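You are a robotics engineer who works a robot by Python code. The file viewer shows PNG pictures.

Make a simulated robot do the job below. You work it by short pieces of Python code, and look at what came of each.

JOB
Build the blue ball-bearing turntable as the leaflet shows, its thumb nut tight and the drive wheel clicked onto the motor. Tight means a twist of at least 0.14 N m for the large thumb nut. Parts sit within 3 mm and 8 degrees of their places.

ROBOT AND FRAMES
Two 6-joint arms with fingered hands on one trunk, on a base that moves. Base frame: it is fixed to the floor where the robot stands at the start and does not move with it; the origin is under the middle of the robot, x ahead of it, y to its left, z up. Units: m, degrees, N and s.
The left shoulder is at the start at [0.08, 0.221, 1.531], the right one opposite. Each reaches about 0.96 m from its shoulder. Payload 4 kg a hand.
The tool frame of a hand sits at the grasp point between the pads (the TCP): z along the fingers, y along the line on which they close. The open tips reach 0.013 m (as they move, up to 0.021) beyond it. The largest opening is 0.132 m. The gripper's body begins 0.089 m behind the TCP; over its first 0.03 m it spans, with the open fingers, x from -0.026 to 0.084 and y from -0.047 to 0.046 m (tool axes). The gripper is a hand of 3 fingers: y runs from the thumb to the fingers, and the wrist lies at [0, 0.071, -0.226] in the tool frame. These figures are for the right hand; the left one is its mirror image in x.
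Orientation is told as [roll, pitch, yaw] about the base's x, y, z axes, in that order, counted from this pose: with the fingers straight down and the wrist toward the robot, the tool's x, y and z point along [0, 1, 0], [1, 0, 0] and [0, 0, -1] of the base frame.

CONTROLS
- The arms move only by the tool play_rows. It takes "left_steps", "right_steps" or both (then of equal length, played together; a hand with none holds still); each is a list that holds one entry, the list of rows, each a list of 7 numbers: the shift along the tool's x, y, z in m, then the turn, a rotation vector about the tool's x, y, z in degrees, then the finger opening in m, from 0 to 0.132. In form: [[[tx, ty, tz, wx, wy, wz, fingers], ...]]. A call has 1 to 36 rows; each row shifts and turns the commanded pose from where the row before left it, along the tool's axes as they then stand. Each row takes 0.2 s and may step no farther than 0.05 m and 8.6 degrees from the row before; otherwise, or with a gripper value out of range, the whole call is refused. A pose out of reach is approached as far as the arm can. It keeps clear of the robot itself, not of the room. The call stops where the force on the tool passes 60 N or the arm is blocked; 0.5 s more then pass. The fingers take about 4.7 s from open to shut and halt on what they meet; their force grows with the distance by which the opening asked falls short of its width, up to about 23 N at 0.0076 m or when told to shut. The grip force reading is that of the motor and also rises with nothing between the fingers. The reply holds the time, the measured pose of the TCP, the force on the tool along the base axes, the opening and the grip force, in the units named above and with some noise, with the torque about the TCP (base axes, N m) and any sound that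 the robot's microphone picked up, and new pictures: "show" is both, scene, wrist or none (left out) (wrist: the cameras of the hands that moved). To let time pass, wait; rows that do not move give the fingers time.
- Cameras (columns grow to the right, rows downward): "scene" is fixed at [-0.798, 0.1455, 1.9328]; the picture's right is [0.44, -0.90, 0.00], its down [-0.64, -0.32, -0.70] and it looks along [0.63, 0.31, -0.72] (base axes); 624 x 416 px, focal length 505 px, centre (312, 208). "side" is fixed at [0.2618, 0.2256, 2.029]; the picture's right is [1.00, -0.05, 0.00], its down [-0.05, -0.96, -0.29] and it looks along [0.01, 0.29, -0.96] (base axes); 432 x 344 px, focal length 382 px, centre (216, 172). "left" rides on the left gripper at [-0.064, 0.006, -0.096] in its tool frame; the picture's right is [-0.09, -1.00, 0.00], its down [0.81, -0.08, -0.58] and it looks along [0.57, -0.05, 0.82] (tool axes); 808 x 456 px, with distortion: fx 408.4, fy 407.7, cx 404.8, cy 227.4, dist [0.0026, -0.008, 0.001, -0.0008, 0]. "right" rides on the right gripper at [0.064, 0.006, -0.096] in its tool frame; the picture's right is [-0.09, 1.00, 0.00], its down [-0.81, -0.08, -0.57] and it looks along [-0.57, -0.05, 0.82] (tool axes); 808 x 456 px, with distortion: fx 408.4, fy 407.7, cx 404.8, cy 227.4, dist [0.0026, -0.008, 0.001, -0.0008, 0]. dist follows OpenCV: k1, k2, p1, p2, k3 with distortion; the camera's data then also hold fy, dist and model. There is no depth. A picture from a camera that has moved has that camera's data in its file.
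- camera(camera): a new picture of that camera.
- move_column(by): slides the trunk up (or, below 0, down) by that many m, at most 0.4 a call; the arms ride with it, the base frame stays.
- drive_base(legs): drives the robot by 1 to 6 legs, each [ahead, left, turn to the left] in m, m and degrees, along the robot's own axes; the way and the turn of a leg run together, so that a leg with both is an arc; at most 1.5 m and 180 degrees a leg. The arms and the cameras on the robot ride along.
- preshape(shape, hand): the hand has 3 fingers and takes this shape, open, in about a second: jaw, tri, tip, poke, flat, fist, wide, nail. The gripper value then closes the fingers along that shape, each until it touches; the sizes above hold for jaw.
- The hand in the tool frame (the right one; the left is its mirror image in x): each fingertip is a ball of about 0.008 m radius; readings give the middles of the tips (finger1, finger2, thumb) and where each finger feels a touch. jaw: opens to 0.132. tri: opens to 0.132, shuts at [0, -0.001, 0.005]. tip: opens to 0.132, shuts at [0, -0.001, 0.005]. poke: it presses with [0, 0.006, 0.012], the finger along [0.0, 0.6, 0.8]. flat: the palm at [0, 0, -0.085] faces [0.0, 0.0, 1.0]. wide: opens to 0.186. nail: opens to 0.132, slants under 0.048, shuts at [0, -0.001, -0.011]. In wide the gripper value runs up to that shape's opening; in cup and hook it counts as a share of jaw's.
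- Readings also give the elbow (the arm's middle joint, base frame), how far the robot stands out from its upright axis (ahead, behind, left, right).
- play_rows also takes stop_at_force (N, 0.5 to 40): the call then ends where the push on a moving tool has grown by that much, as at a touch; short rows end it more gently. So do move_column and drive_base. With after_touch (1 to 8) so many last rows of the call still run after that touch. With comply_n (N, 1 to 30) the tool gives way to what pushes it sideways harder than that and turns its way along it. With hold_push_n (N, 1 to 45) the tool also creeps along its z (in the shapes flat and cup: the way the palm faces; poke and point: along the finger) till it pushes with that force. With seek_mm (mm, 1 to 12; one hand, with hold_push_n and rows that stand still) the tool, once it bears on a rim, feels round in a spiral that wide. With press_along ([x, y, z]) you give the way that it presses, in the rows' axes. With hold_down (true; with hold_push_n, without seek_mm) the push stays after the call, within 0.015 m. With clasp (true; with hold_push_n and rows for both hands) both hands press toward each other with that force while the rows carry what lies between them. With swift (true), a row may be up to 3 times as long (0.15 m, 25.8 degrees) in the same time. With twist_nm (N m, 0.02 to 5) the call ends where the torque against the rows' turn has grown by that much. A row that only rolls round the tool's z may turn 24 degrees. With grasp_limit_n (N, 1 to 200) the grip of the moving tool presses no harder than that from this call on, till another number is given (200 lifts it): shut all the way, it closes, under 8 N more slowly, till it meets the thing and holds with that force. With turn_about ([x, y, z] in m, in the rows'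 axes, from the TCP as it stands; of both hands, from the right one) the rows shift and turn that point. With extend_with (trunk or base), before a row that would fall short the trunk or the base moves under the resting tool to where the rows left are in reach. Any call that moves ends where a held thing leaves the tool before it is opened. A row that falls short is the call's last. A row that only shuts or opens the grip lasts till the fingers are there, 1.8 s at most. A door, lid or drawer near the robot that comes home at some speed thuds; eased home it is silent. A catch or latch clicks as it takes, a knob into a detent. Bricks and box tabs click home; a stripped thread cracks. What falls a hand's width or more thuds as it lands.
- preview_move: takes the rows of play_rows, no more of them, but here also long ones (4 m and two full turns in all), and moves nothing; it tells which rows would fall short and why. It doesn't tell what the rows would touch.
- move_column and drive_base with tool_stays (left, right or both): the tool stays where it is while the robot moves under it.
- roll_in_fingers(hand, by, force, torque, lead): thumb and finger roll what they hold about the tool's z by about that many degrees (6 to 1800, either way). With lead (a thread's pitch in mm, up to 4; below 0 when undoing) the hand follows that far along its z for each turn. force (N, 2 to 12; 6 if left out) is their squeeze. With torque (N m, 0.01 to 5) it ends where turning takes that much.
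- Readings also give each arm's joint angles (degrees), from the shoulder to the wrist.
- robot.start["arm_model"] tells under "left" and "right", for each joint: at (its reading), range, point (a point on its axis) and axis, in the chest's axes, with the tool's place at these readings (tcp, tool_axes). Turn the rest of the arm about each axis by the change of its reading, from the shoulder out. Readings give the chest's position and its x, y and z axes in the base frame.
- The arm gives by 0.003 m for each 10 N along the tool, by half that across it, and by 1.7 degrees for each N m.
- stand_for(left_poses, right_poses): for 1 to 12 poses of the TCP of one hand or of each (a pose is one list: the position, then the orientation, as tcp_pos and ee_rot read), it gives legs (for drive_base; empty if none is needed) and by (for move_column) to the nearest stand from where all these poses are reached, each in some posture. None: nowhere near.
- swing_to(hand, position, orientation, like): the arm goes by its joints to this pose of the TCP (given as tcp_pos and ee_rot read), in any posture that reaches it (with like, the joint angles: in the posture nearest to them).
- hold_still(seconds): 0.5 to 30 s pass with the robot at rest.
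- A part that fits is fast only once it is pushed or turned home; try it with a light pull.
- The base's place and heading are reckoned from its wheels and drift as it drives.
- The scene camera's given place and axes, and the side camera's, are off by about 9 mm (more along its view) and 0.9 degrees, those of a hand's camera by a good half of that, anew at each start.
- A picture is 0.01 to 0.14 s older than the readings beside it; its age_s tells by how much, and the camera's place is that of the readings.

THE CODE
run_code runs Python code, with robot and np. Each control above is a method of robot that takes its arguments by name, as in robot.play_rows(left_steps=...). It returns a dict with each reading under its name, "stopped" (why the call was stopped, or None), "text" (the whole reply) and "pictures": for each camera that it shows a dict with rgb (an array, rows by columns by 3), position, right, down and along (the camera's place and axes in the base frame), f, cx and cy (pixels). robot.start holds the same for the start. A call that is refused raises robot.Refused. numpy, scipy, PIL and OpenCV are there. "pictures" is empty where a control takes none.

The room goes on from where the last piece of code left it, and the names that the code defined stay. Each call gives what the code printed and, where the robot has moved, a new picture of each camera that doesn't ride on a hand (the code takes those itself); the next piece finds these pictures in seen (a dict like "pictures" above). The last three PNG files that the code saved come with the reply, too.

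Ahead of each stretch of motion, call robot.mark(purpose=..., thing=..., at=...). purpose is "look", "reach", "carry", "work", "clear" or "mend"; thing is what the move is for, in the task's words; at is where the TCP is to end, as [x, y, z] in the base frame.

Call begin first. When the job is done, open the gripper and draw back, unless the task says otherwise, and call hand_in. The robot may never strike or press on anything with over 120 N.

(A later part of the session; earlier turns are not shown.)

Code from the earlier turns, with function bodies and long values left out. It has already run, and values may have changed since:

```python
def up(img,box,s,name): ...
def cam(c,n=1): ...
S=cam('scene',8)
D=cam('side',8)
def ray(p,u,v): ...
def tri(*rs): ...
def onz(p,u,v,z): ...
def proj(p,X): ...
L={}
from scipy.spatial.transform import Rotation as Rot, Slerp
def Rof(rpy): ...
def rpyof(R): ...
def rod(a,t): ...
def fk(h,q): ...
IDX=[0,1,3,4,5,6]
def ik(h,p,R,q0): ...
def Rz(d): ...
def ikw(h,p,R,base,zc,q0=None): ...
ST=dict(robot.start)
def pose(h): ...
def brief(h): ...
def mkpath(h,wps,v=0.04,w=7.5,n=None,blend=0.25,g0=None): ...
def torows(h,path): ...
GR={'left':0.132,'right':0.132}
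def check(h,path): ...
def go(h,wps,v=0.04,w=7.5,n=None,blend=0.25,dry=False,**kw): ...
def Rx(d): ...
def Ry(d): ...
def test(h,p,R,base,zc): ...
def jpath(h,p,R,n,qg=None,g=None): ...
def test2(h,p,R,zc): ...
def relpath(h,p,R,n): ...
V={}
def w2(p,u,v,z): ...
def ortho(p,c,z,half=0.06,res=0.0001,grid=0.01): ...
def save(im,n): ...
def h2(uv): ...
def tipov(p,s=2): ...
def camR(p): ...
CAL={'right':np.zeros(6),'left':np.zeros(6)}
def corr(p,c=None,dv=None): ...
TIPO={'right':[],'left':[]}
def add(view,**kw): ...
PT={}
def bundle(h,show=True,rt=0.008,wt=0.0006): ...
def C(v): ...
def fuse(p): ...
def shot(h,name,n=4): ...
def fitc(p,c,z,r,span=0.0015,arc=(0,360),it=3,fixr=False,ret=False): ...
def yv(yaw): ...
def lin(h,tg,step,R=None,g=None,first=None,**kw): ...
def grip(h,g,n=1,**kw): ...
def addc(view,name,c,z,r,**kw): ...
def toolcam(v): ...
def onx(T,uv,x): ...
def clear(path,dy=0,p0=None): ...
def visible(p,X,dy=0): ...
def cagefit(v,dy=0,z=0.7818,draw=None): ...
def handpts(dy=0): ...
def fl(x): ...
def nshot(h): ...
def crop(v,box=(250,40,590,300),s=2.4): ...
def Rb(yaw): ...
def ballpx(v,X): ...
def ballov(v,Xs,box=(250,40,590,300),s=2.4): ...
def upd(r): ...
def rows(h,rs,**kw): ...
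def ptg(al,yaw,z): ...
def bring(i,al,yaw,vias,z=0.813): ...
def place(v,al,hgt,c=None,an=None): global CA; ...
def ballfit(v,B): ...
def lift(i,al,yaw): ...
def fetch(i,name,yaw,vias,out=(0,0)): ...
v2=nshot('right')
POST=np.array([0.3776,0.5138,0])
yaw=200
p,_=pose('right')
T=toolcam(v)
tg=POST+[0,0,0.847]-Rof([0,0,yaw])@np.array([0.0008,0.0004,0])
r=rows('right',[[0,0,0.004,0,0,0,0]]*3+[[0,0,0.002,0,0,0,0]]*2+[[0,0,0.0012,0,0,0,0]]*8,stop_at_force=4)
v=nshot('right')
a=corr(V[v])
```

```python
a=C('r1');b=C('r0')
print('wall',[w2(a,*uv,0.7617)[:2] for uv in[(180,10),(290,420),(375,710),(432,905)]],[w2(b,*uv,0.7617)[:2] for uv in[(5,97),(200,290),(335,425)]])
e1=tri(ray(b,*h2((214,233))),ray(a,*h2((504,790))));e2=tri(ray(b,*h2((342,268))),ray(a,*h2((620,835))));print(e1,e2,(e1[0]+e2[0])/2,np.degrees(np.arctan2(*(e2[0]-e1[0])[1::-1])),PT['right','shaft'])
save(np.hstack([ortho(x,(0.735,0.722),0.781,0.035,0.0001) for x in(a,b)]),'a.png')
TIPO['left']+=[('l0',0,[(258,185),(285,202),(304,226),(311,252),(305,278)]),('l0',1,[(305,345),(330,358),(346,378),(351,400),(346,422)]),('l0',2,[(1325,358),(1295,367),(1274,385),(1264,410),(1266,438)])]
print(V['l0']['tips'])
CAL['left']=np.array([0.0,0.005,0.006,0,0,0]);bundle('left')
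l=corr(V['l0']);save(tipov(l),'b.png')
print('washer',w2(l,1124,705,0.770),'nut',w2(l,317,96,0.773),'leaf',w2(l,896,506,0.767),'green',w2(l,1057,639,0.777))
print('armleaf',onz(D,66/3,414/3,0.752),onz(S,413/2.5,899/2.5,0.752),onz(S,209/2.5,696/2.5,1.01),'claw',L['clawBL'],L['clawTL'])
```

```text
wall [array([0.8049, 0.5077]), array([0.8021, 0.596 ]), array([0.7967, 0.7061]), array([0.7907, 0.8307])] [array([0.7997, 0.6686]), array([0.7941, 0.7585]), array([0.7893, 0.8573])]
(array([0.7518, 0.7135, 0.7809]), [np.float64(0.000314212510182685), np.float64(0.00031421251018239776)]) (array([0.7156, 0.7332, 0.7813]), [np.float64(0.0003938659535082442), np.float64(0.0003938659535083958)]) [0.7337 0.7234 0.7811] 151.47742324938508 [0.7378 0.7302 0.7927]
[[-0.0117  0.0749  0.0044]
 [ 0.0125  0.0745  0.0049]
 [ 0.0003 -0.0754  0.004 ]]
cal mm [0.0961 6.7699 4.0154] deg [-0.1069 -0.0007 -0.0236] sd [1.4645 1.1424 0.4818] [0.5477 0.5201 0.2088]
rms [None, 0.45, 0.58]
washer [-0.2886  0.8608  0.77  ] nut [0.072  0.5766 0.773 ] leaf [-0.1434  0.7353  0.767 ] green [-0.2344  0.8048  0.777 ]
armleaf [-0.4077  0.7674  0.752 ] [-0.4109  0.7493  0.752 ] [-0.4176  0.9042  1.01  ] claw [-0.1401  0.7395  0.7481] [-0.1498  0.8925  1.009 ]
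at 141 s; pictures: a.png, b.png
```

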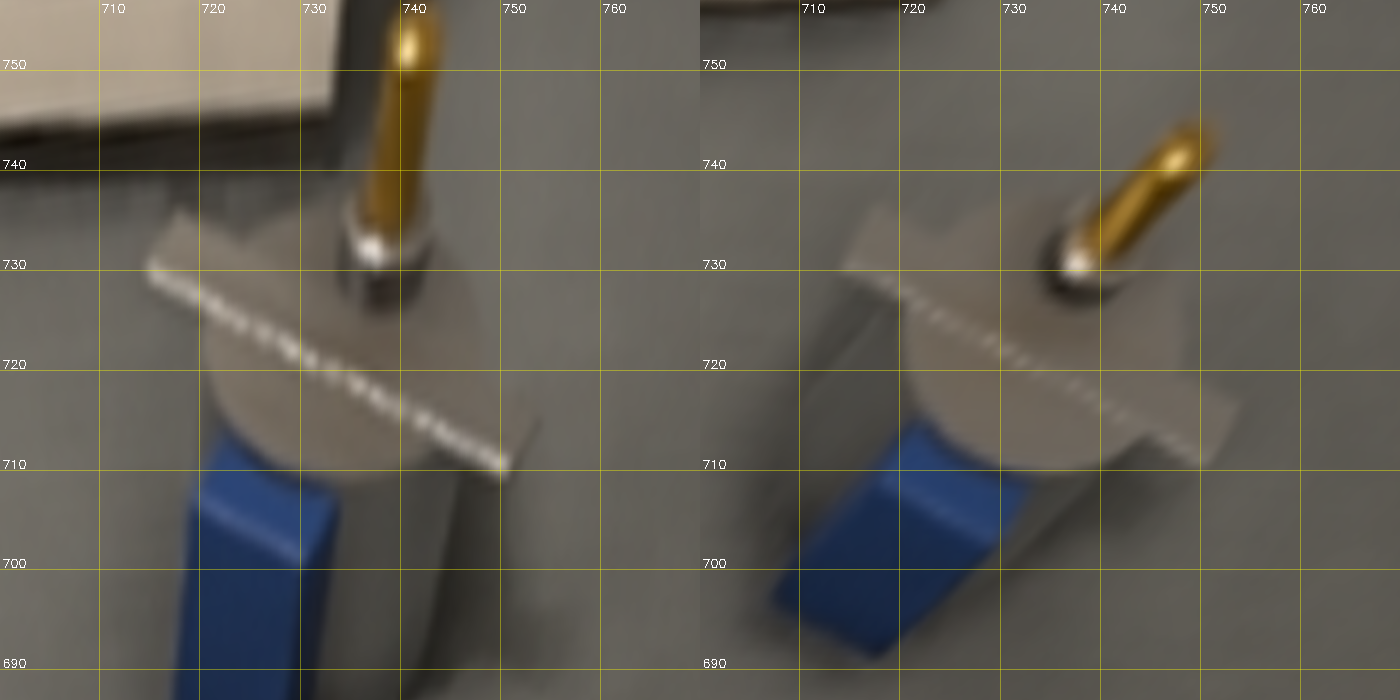

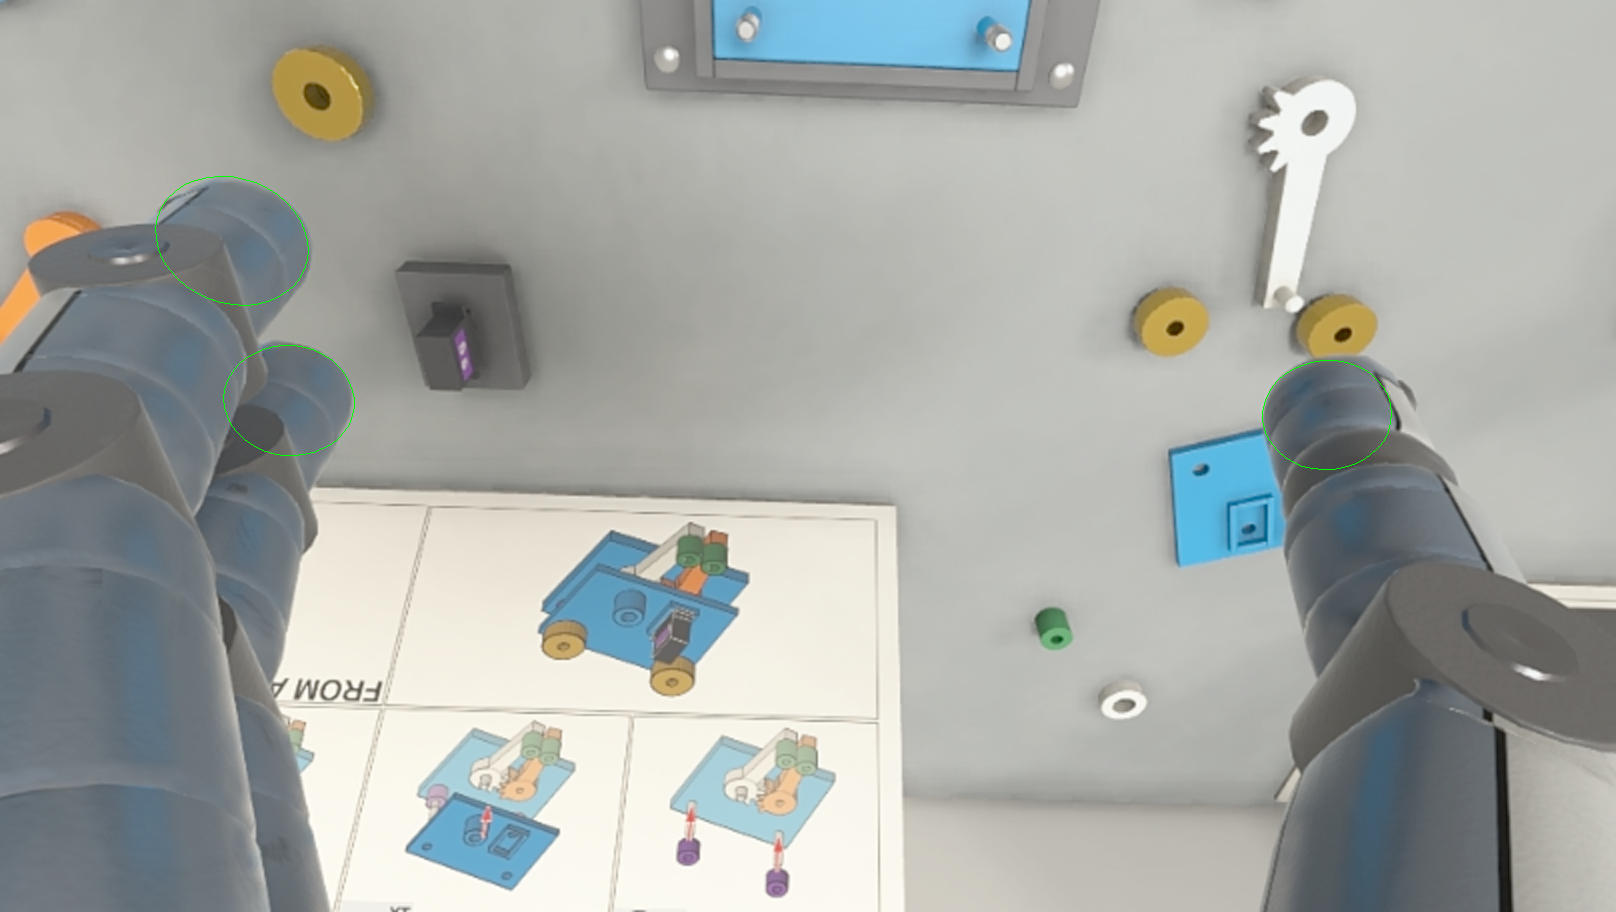

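```python
base=(0.1974,0.1905,92.7)
def lean(deg,dirn): return Rot.from_rotvec(np.radians(deg)*np.cross([0,0,1],yv(dirn))).as_matrix()
MO=np.array([0.734,0.7232,0.78])
for zc in(1.53,1.39,1.37,1.35):
  print(zc)
  for h,n,p,R in[('left','wash',(-0.289,0.861,0.775),Rof([0,0,-48])),('left','washUp',(-0.285,0.85,0.83),Rof([0,0,-48])),('left','post',(0.378,0.514,0.86),Rof([0,0,-70])),('left','post2',(0.378,0.514,0.83),Rof([0,0,-130])),('left','nut',(0.07,0.58,0.776),Rof([0,0,-45])),('left','wheel',(-0.3,0.453,0.776),Rof([0,0,0])),('left','wheelUp',(-0.3,0.453,0.85),Rof([0,0,0])),('left','seat',(0.45,0.517,0.82),Rof([0,0,-60])),
     ('right','wait',(0.64,0.64,0.86),lean(8,230)@Rof([0,0,150])),('right','motor',MO,lean(15,200)@Rof([0,0,61.5])),('right','motorUp',MO+[-0.01,-0.005,0.04],lean(15,200)@Rof([0,0,61.5])),('right','seat',(0.458,0.518,0.79),Rz(121.5)@lean(15,200)@Rof([0,0,61.5])),('right','seatUp',(0.465,0.518,0.83),Rz(121.5)@lean(15,200)@Rof([0,0,61.5]))]:
    if zc==1.53 and n!='wait': continue
    q,e,m=ikw(h,p,R,base,zc);print('  ',h,n,np.round(q[IDX]),round(e,3),round(m))
```

```text
1.53
   right wait [ 24.   3.  80. -42. -85. -74.] 0.0 30
1.39
   left wash [  19.   38.   37.  -21.  -40. -148.] 0.0 24
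   left washUp [  19.   32.   58.  -16.  -53. -154.] 0.0 18
   left post [ -70.   14.   91.  -40.  -99. -102.] 0.0 16
   left post2 [ -64.    5.   98.  -15.  -65. -157.] 0.0 15
   left nut [ -32.  -12.  106.  -38.  -83. -105.] 0.0 32
   left wheel [  44.  -16.  109.  -29.  -65. -131.] 0.0 38
   left wheelUp [  44.  -16.  121.  -27.  -76. -137.] 0.0 26
   left seat [-72.  27.  64. -40. -97. -84.] 0.0 18
   right wait [  24.    3.  104.  -43. -102.  -90.] 0.0 13
   right motor [  35.   32.   51.  -11. -111.   -1.] 0.0 4
   right motorUp [  34.   28.   63.  -11. -120.   -2.] 0.0 -5
   right seat [  9. -29. 122. -27. -80. -94.] 0.0 25
   right seatUp [ 11. -29. 128. -27. -85. -99.] 0.0 19
1.37
   left wash [  19.   36.   44.  -19.  -44. -150.] 0.0 22
   left washUp [  19.   32.   62.  -16.  -56. -155.] 0.0 17
   left post [ -70.   14.   93.  -41. -102. -104.] 0.0 13
   left post2 [ -64.    5.  101.  -15.  -68. -158.] 0.0 14
   left nut [ -32.  -12.  109.  -38.  -86. -107.] 0.0 29
   left wheel [  44.  -16.  113.  -28.  -68. -133.] 0.0 34
   left wheelUp [  44.  -15.  124.  -27.  -79. -139.] 0.0 23
   left seat [ -72.   27.   68.  -40. -100.  -86.] 0.0 15
   right wait [  24.    3.  107.  -44. -105.  -93.] 0.0 10
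   right motor [  35.   31.   56.  -11. -115.   -2.] 0.0 0
   right motorUp [  34.   28.   67.  -12. -123.   -3.] 0.0 -8
   right seat [  9. -30. 125. -27. -82. -95.] 0.0 22
   right seatUp [  11.  -29.  132.  -26.  -88. -100.] 0.0 15
1.35
   left wash [  19.   35.   50.  -18.  -48. -152.] 0.0 20
   left washUp [  19.   32.   65.  -15.  -60. -156.] 0.0 16
   left post [ -70.   15.   96.  -41. -104. -106.] 0.0 11
   left post2 [ -64.    6.  103.  -14.  -71. -158.] 0.0 14
   left nut [ -32.  -12.  112.  -38.  -88. -109.] 0.0 27
   left wheel [  44.  -16.  116.  -28.  -71. -135.] 0.0 31
   left wheelUp [  44.  -14.  127.  -26.  -82. -141.] 0.0 20
   left seat [ -72.   27.   71.  -40. -103.  -88.] 0.0 12
   right wait [  24.    4.  109.  -45. -107.  -95.] 0.0 8
   right motor [  35.   30.   60.  -11. -119.   -3.] 0.0 -4
   right motorUp [  34.   28.   70.  -12. -127.   -4.] 0.0 -12
   right seat [  9. -29. 128. -27. -85. -97.] 0.0 19
   right seatUp [  11.  -29.  135.  -26.  -91. -102.] 0.0 12
at 141 s; pictures: none, as the robot has not moved
```

```python
robot.mark(purpose='clear',thing='blue platter',at=[0.64,0.64,0.86])
rows('right',[[0,0,0,0,0,0,0.04]]);v=nshot('right');a=corr(V[v]);print('disc',fitc(a,POST,0.798,0.055,span=.003,arc=[(0,60),(80,130),(200,240)]))
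robot.mark(purpose='reach',thing='white washer',at=[-0.289,0.861,0.775])
upd(robot.preshape(shape='tip',hand='left'));GR['left']=0.132
p,_=pose('right')
pa=mkpath('right',[(p+[0,0,0.055],None,None,0.02),((0.47,0.55,0.875),Rof([0,0,185]),None),((0.64,0.64,0.86),lean(8,230)@Rof([0,0,150]),0.05)],v=0.03,n=18)
pb=mkpath('left',[((-0.24,0.72,0.975),Rof([0,0,-30]),0.036),((-0.285,0.85,0.97),Rof([0,0,-48]),0.036)],v=0.03,n=18)
check('right',pa);check('left',pb);ra,rb=torows('right',pa),torows('left',pb)
t=robot.preview_move(left_steps=[rb],right_steps=[ra])['text'];print(t[:300]);assert t.startswith('every row')
upd(robot.play_rows(left_steps=[rb],right_steps=[ra]));GR['left']=0.036;GR['right']=0.05;brief('left');brief('right')
vl=nshot('left');save(tipov(corr(V[vl])),'a.png');print(ST['left_fingertips'])
```

```text
t=143.0 right: p=[0.3796, 0.5144, 0.8131] r=[0.1, 0.0, -160.0] F=[0.8, 0.5, 0.3] T=[0.03, 0.0, 0.02] w=0.0358 g=0.0 stop=None ["right joints allow a turn about the tool's z of: [80.0, -70.0]"]
  tips [[0.0122, 0.0229, 0.0039], [-0.0118, 0.023, 0.004], [-0.0005, -0.0235, 0.0015]] touch None meanF [-0.36, 0.6, 0.46]
r70 fused tcp [0.3787 0.5142 0.8124] [   0.14   -0.03 -160.03] raw diff [-0.3  1.9  1.4]
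disc (array([0.3776, 0.5152]), 0.05563, 0.042)
right rows 18 min margin 27.7 [-14. -21.   0. 105. -40. -87. -85.] err 0.0 end [ 24.   4.   0.  80. -42. -85. -74.]
left rows 18 min margin 16.5 [ -3. -11.   0. 113. -40. -98. -99.] err 0.0 end [  19.   32.    0.   57.  -17.  -53. -154.]
every row is in reach
left fingertips at the last pose, as now bent (base frame): [[-0.244, 0.787, 0.965], [-0.226, 0.803, 0.965], [-0.335, 0.906, 0.966]]
right fingertips at the last pose, as now bent (base frame): [[0.61, 0.644, 0.851], [0.621, 0.665, 0.854], [0.666, 0.626, 0.855]]
t=148.1 left: p=[-0.2852, 0.8489, 0.9678] r=[-0.1, 0.0, -48.0] F=[0.9, -0.5, -0.3] T=[0.02, 0.01, -0.02] w=0.036 g=0.0 stop=None ["left joints allow a turn about the tool's z of: [10.0, -60.0]", "right joints allow a turn about the tool's z of: [260.0, -80.0]"]
t=148.1 right: p=[0.6397, 0.641, 0.8587] r=[-7.9, 1.3, 149.9] F=[-0.2, -0.5, 0.6] T=[0.01, 0.0, -0.02] w=0.0495 g=0.1 stop=None ["left joints allow a turn about the tool's z of: [10.0, -60.0]", "right joints allow a turn about the tool's z of: [260.0, -80.0]"]
l71 fused tcp [-0.2847  0.8495  0.9686] [ -0.11   0.04 -48.05] raw diff [ 1.6 -0.3 -1.6]
[[-0.0114, 0.0261, 0.0054], [0.0122, 0.0257, 0.0046], [0.0005, -0.0269, 0.0033]]
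at 148 s; pictures: scene, side, a.png
```

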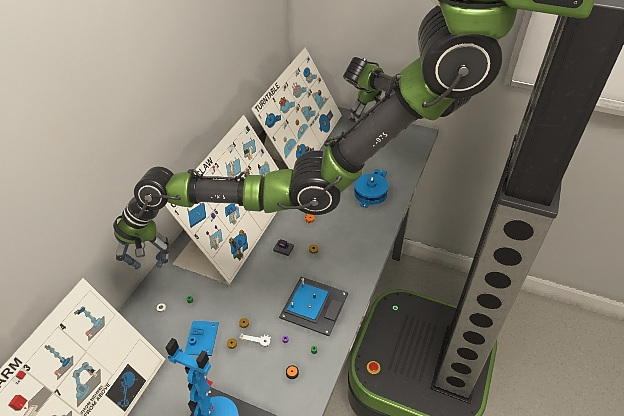

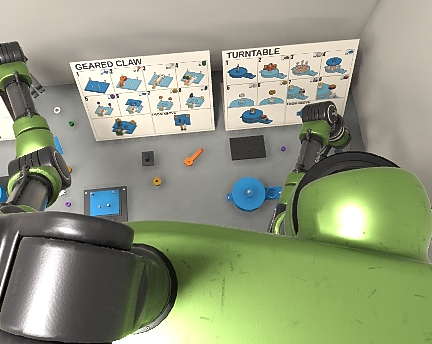

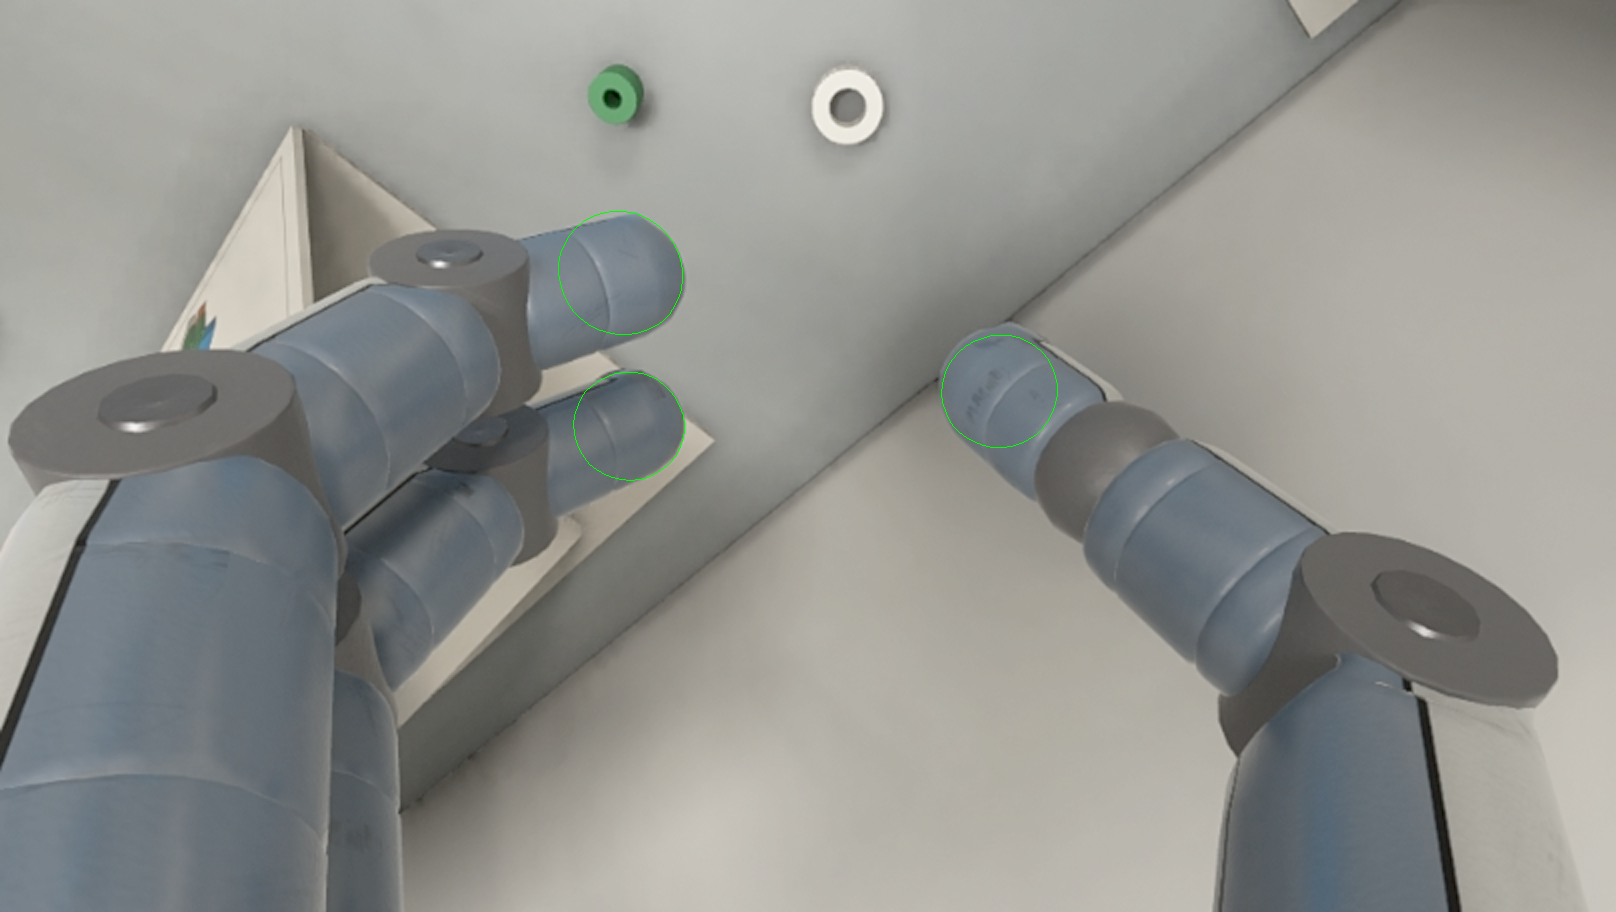

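```python
r=upd(robot.move_column(by=-0.137,tool_stays='right'));brief('left');brief('right');print(ST['chest position'],ST['left_joint angles'])
v=nshot('left');save(tipov(corr(V[v])),'a.png')
vr=nshot('right');save(tipov(corr(V[vr])),'b.png')
```

```text
t=150.7 left: p=[-0.2844, 0.8494, 0.8329] r=[-0.1, 0.0, -48.0] F=[0.1, -0.1, -0.9] T=[0.02, -0.01, 0.0] w=0.036 g=0.1 stop=None []
t=150.7 right: p=[0.638, 0.6398, 0.8596] r=[-8.0, 1.4, 150.0] F=[0.0, -0.3, 0.5] T=[-0.02, -0.02, -0.01] w=0.0495 g=0.1 stop=None []
[0.1948, 0.1989, 1.3948] [18.7, 31.3, 0.0, 59.2, -16.4, -53.3, -154.1]
l72 fused tcp [-0.2846  0.85    0.8327] [ -0.11   0.04 -48.08] raw diff [ 0.6 -1.2  0.4]
r73 fused tcp [0.6376 0.6405 0.8595] [ -7.97   1.44 149.99] raw diff [-0.7  1.5  0.2]
at 151 s; pictures: scene, side, a.png, b.png
```

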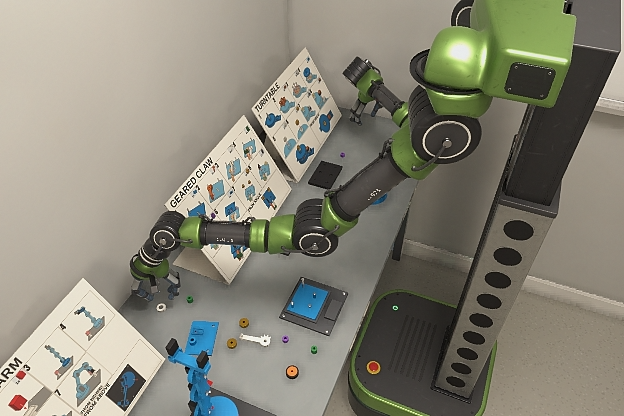

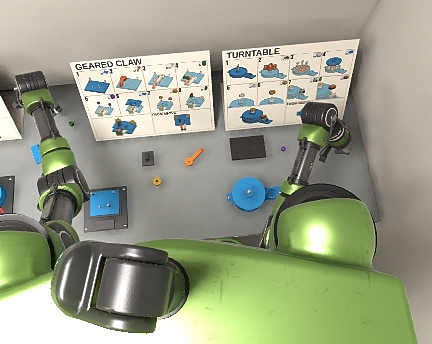

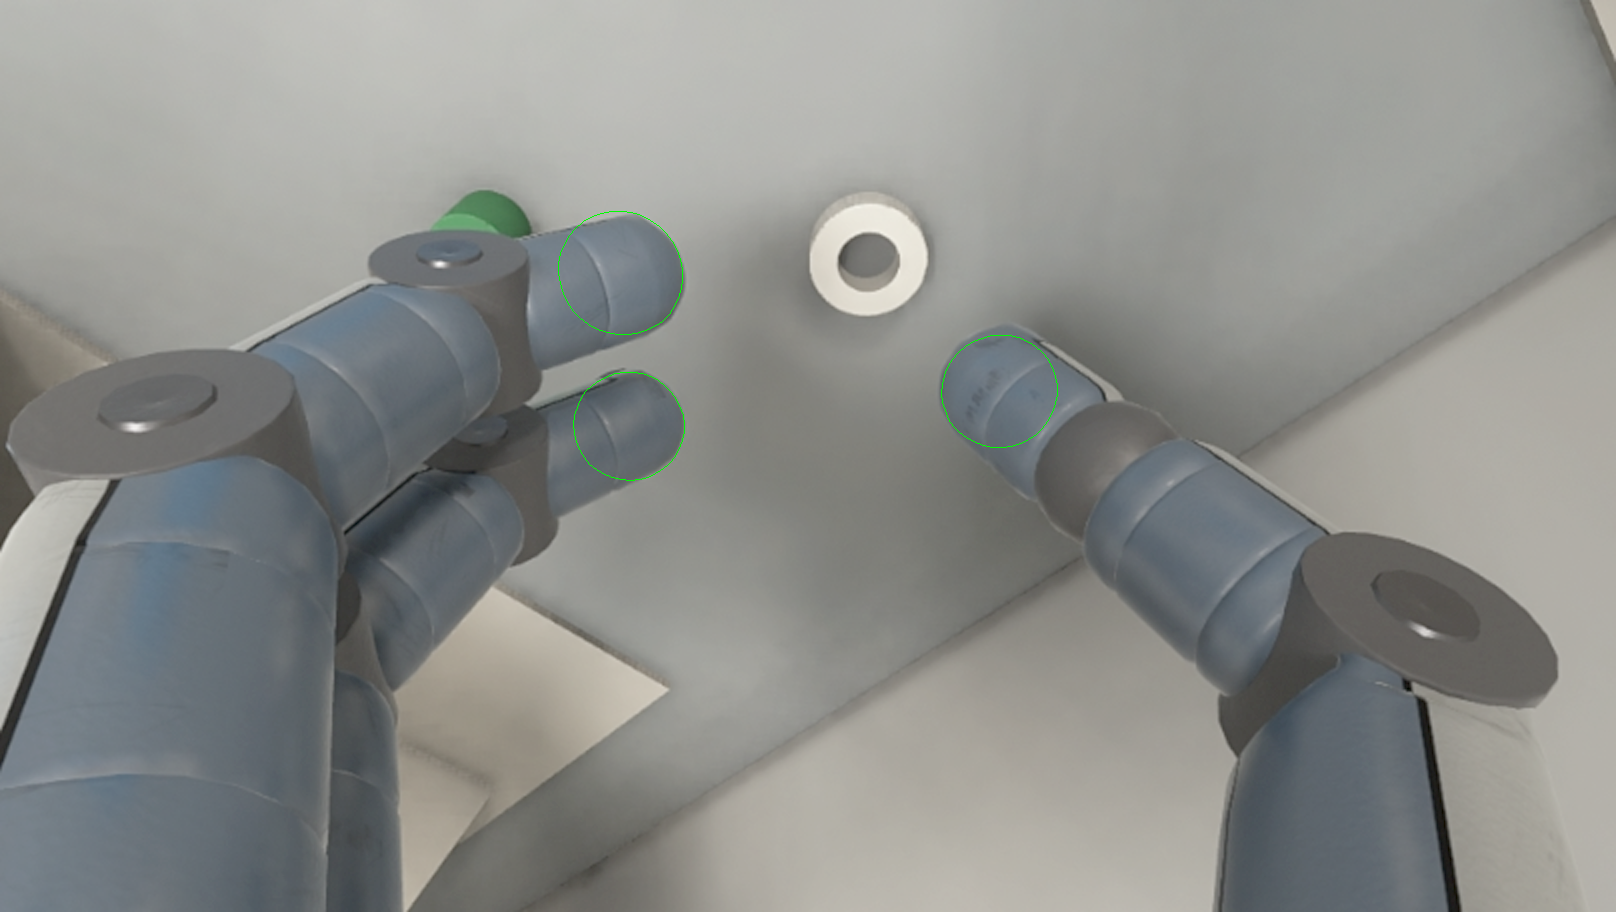

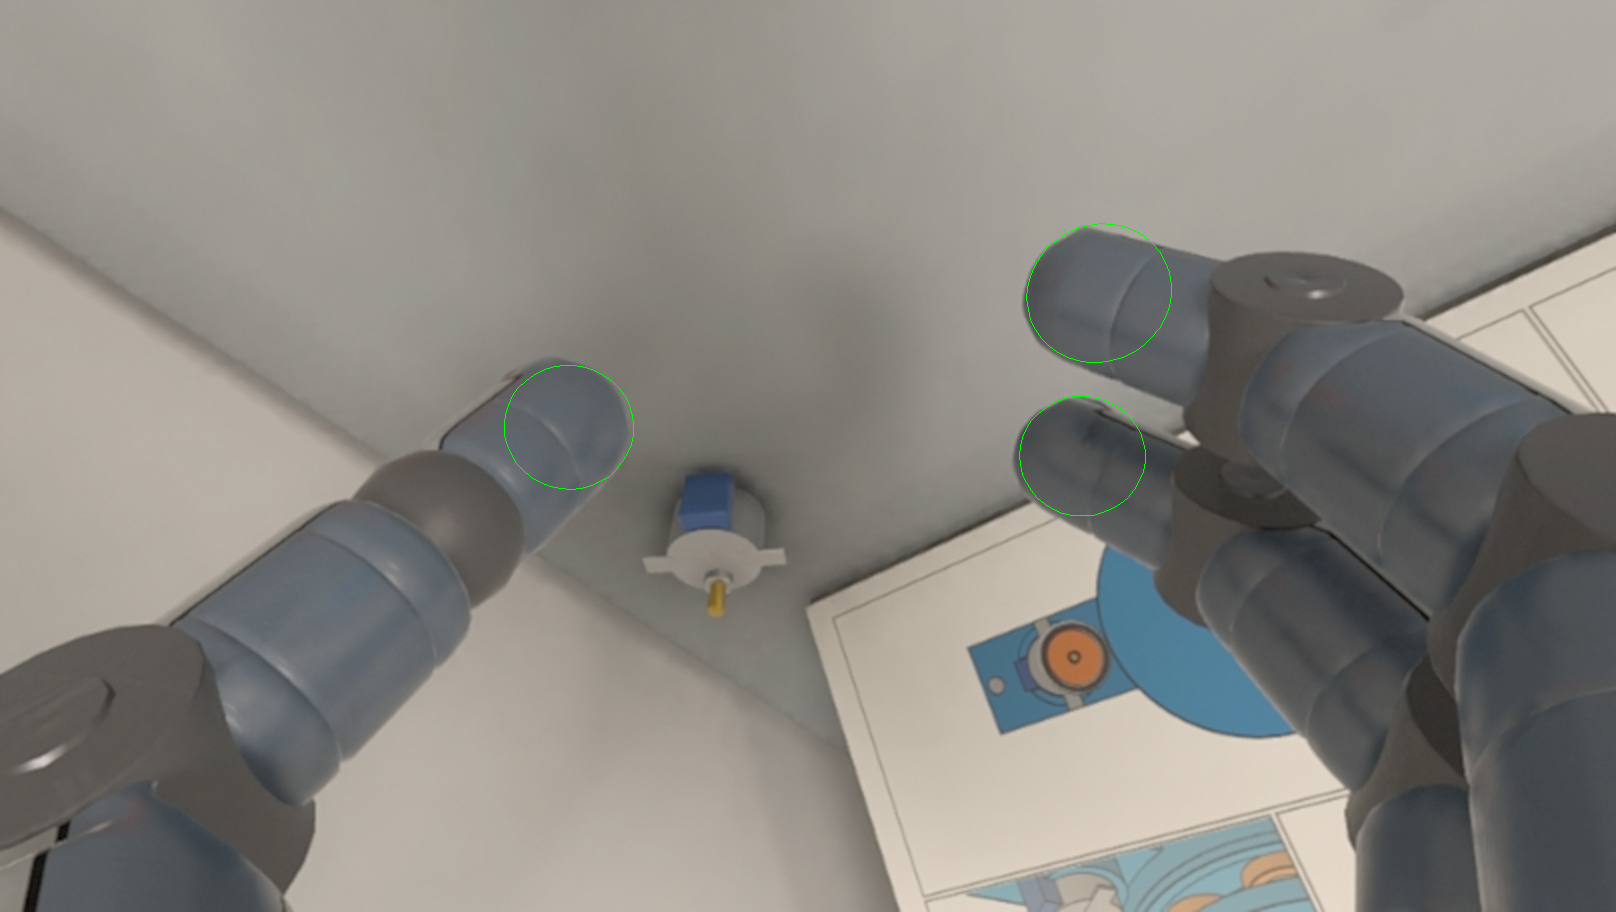

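```python
TIPO['left']+=[('l72',0,[(660,225),(676,246),(685,275),(681,302),(664,324),(645,334)]),('l72',1,[(660,379),(677,397),(686,423),(681,450),(666,469)]),('l72',2,[(980,329),(958,342),(944,362),(939,386),(944,412),(957,432)])]
add('l0',green=(1057,639),leaf=(896,506),leafin=(877,520));add('l71',green=(612,98),leaf=(291,127),leafin=(281,156),foot=(714,440));add('l72',foot=(671,689))
for k,uv in(('l0',(1124,705)),('l71',(848,106)),('l72',(869,262))): print(addc(k,'wash',w2(C(k),*uv,0.77),0.77,0.0063))
bundle('left')
a=C('l72');W=PT['left','wash'];print(fitc(a,W,W[2],0.0063),fitc(a,W,W[2],0.012,arc=(-40,130)))
for dz in(0.006,0.007,0.008,0.009): print(dz,fitc(a,W,W[2]-dz,0.012,arc=(180,270),fixr=True,span=.001))
up(V['l72']['rgb'],(390,85,480,170),10,'a.png')
```

```text
(array([-0.2883,  0.861 ]), 0.00629, 0.149)
(array([-0.2896,  0.8631]), 0.00633, 0.07)
(array([-0.2882,  0.8637]), 0.00641, 0.04)
cal mm [0.2797 6.2406 3.677 ] deg [-0.4241 -0.1071  0.0913] sd [0.5629 0.5801 0.4406] [0.2684 0.2225 0.1611]
rms [0.3, 0.67, 0.34]
l0 [0.  0.  0.1] [ 0.02 -0.02  0.03]
l71 [ 0.1 -0.  -0. ] [ 0.   -0.02 -0.03]
l72 [-0.2 -0.  -0. ] [-0.    0.02 -0.02]
green [-0.2345  0.8074  0.7775]
leaf [-0.1427  0.7373  0.7678]
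leafin [-0.1344  0.7411  0.7738]
foot [-0.1527  0.9291  0.766 ]
wash [-0.2884  0.8636  0.7711]
(array([-0.2884,  0.8635]), 0.00639, 0.044) (array([-0.2885,  0.8633]), 0.01199, 0.069)
0.006 (array([-0.2886,  0.863 ]), 0.012, 0.044)
0.007 (array([-0.2884,  0.8633]), 0.012, 0.042)
0.008 (array([-0.2883,  0.8636]), 0.012, 0.044)
0.009 (array([-0.2881,  0.8639]), 0.012, 0.041)
at 151 s; pictures: a.png
```

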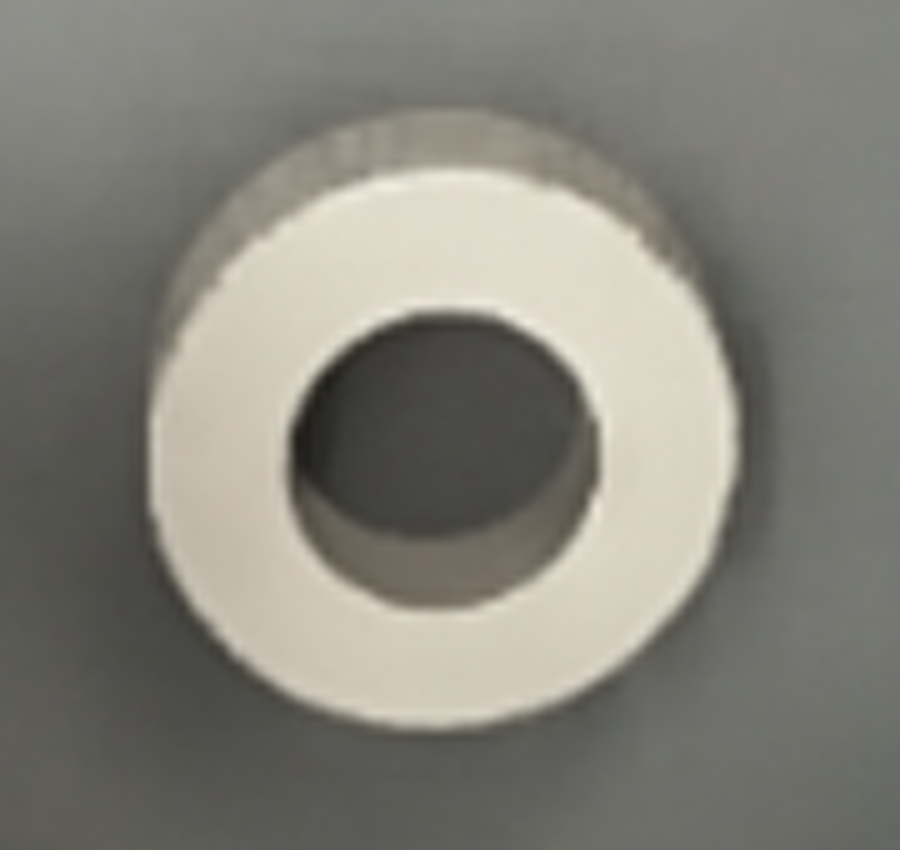

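```python
upd(robot.preshape(shape='nail',hand='left'));GR['left']=0.132
yaw=-48;tg=np.r_[W[:2],0.79]-0.001*yv(yaw)
go('left',[(tg+[0,0,0.02],Rof([0,0,yaw]),0.034),(tg,None,0.034)],n=17);v=nshot('left');print(ST['left_fingertips']);save(tipov(corr(V[v])),'a.png')
```

```text
left rows 17 min margin 18.4 [  19.   32.    0.   57.  -17.  -52. -154.] err 0.0 end [  19.   38.    0.   39.  -20.  -41. -148.]
t=156.5 left: p=[-0.2893, 0.8648, 0.7906] r=[-0.1, 0.0, -48.0] F=[-0.8, -0.9, -0.5] T=[-0.02, -0.01, 0.01] w=0.0335 g=0.0 stop=None ["left joints allow a turn about the tool's z of: [10.0, -30.0]"]
l74 fused tcp [-0.2892  0.8644  0.7899] [ -0.1    0.07 -48.06] raw diff [-0.3  0.8  1.5]
[[-0.0122, 0.0253, -0.011], [0.012, 0.0252, -0.0117], [-0.0004, -0.0253, -0.0126]]
at 156 s; pictures: scene, side, a.png
```

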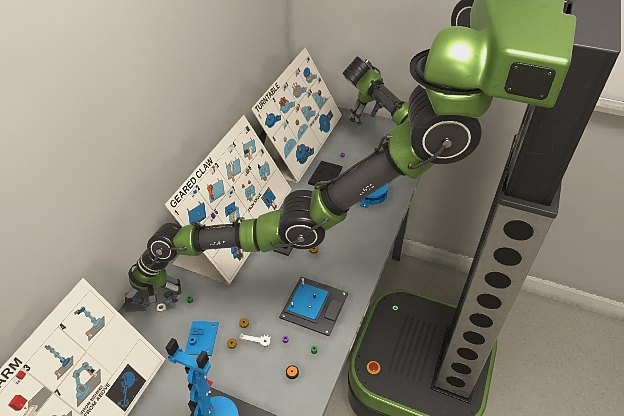

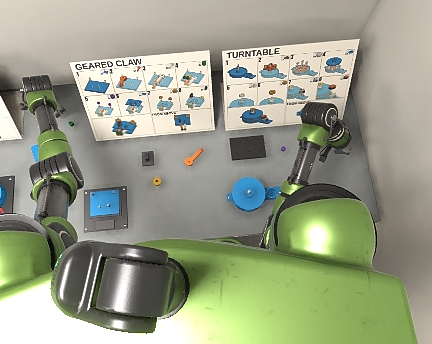

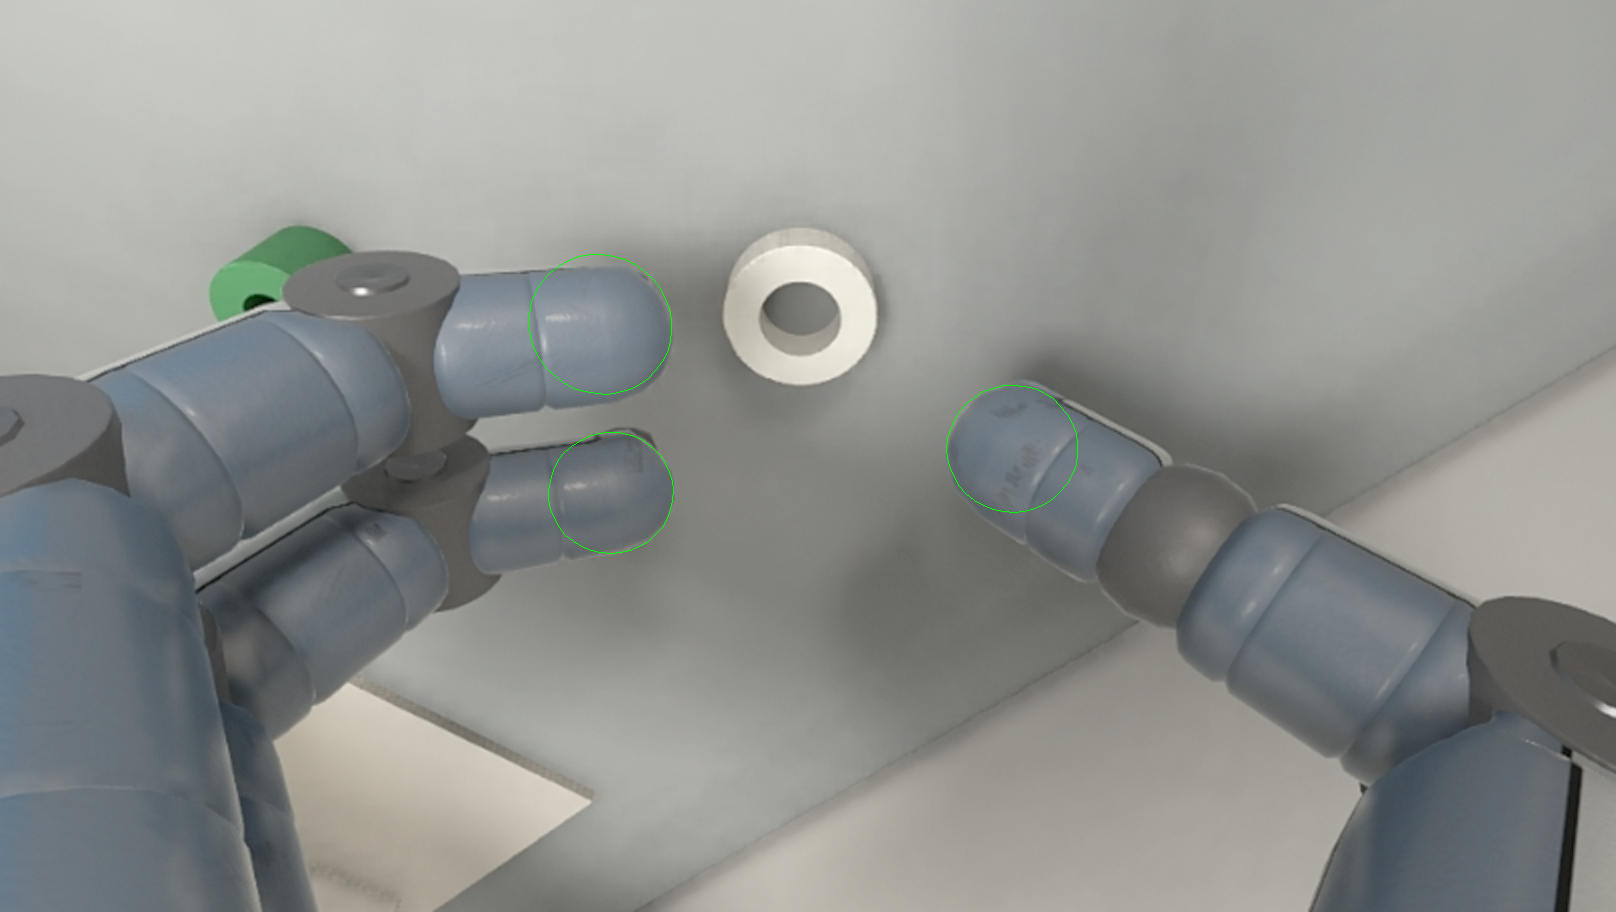

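```python
def Rn(yaw): return Rof([0,0,yaw])@Rx(-1.2)
a=corr(V[v]);c=fitc(a,W,W[2],0.0064);print(c);tg=np.r_[c[0],0.765]-0.0015*yv(yaw)
r=go('left',[(tg+[0,0,0.012],Rn(yaw),None),(tg,None,None,0.005)],v=0.008);v=nshot('left');a=corr(V[v]);c=fitc(a,W,W[2],0.0064);t,R=pose('left');print(c,R.T@(np.r_[c[0],W[2]]-t));save(tipov(a),'a.png')
```

```text
(array([-0.2884,  0.8629]), 0.00636, 0.036)
left rows 6 min margin 21.8 [  19.   44.    0.   24.  -23.  -33. -144.] err 0.0 end [  19.   44.    0.   24.  -23.  -33. -144.]
t=158.1 left: p=[-0.2894, 0.8647, 0.7645] r=[-0.1, -0.9, -48.0] F=[-0.4, 0.5, 0.5] T=[-0.03, 0.0, -0.01] w=0.0335 g=0.1 stop=None ["left joints allow a turn about the tool's z of: [10.0, -10.0]"]
l75 fused tcp [-0.2901  0.8654  0.7651] [ -0.06  -0.96 -48.01] raw diff [-0.2 -2.1 -1.1]
(array([-0.289 ,  0.8638]), 0.00638, 0.021) [-0.0002  0.002  -0.006 ]
at 158 s; pictures: scene, side, a.png
```

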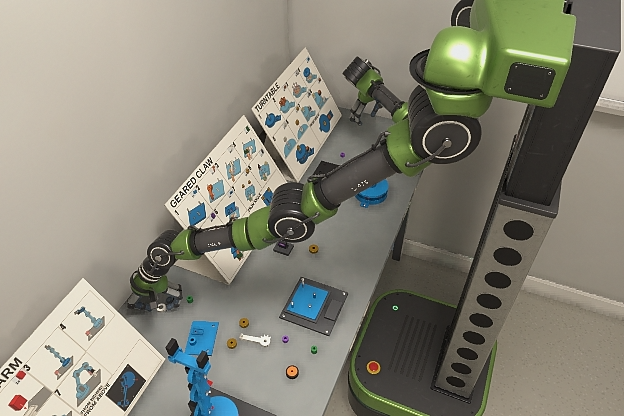

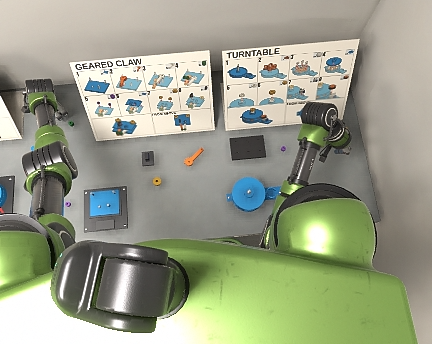

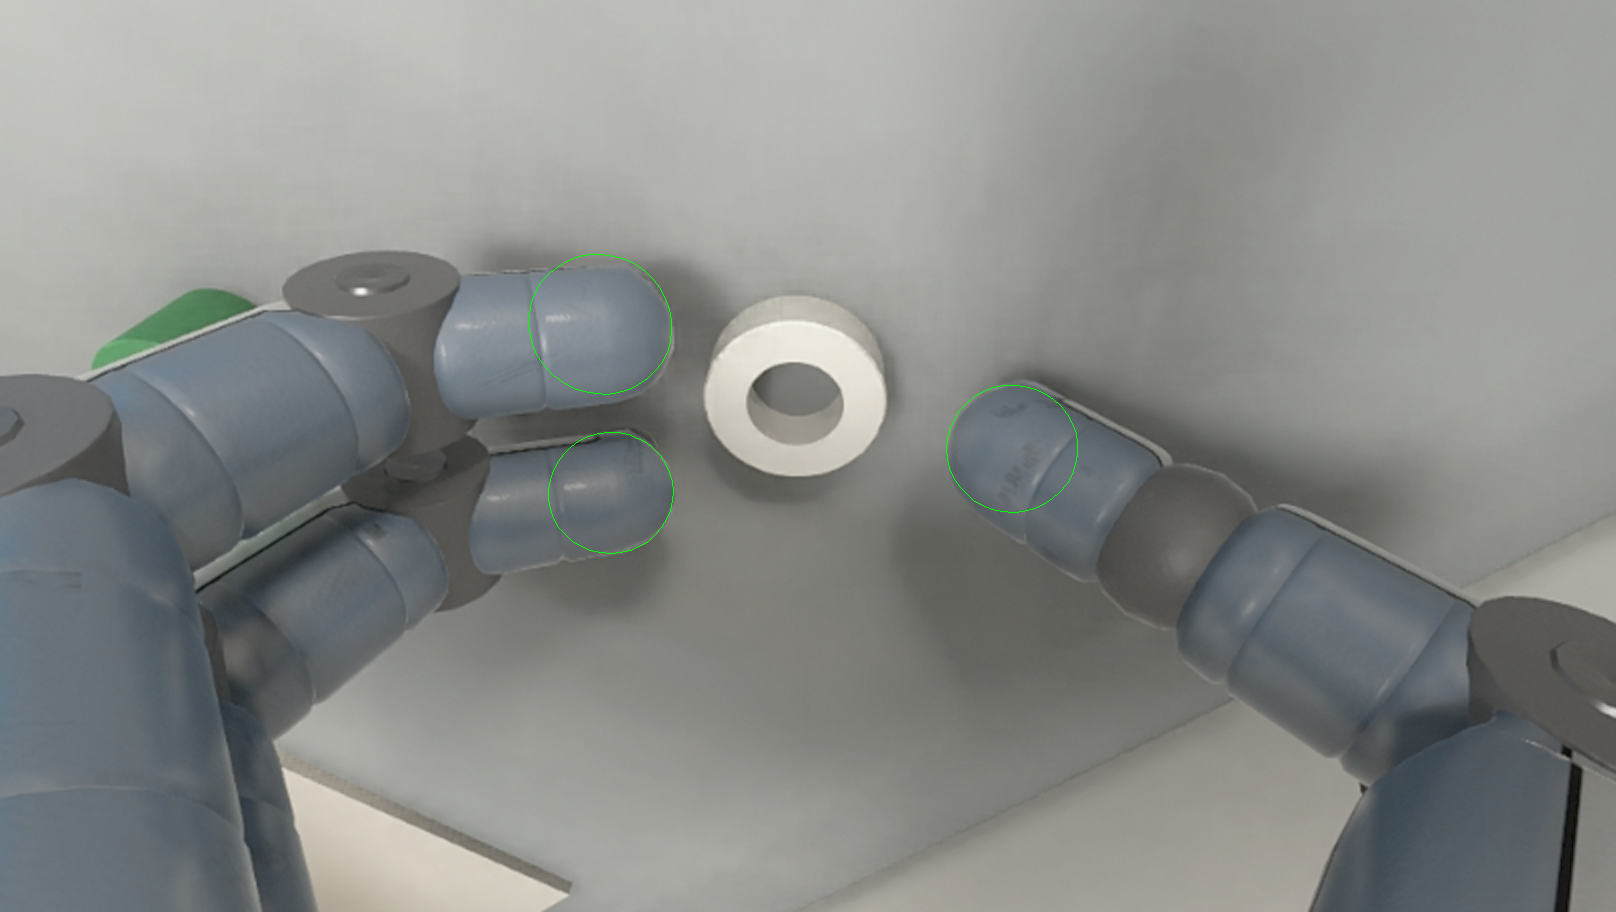

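```python
r=rows('left',[[0,0.0003,0.002,0,0,0,0.034]]+[[0,0,0,0,0,0,0.034]]*4+[[0,0,0,0,0,0,0.0]]*4,hold_push_n=3,grasp_limit_n=5)
v1=nshot('left');save(tipov(corr(V[v1])),'a.png')
assert r['left_gripper_width']>0.012
robot.mark(purpose='carry',thing='white washer',at=[0.378,0.514,0.81])
r=rows('left',[[0,0,-0.004,0,0,0,0]]*2);v2=nshot('left');save(np.hstack([crop(v1),crop(v2)]),'b.png')
```

```text
t=160.9 left: p=[-0.2895, 0.8641, 0.7587] r=[0.5, -1.4, -48.1] F=[1.1, -0.5, 3.3] T=[-0.02, -0.05, 0.0] w=0.016 g=4.6 stop=None ["left joints allow a turn about the tool's z of: [10.0, -10.0]"]
  tips [[-0.0114, 0.0157, -0.0106], [0.0126, 0.0151, -0.0111], [0.0002, -0.0161, -0.0126]] touch [[-0.0068, 0.0114, -0.0043], [0.0069, 0.0116, -0.0045], [0.0006, -0.0113, -0.0079]] meanF [-0.3, 0.24, 2.46]
l76 fused tcp [-0.2897  0.8655  0.7591] [  0.41  -1.44 -48.06] raw diff [ 1.7 -2.4 -0.9]
t=161.8 left: p=[-0.2892, 0.8646, 0.7653] r=[0.3, -1.3, -48.2] F=[0.2, -0.9, 0.1] T=[-0.02, -0.02, -0.01] w=0.0157 g=4.7 stop=None ["left joints allow a turn about the tool's z of: [10.0, -10.0]"]
  tips [[-0.0118, 0.0164, -0.0103], [0.0123, 0.0162, -0.0097], [0.0002, -0.0161, -0.0126]] touch [[-0.0071, 0.0109, -0.0053], [0.0077, 0.0104, -0.0055], [0.0001, -0.0097, -0.0088]] meanF None
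l77 fused tcp [-0.2894  0.8644  0.7649] [  0.36  -1.4  -48.15] raw diff [-0.7  0.   0.8]
at 162 s; pictures: scene, side, a.png, b.png
```

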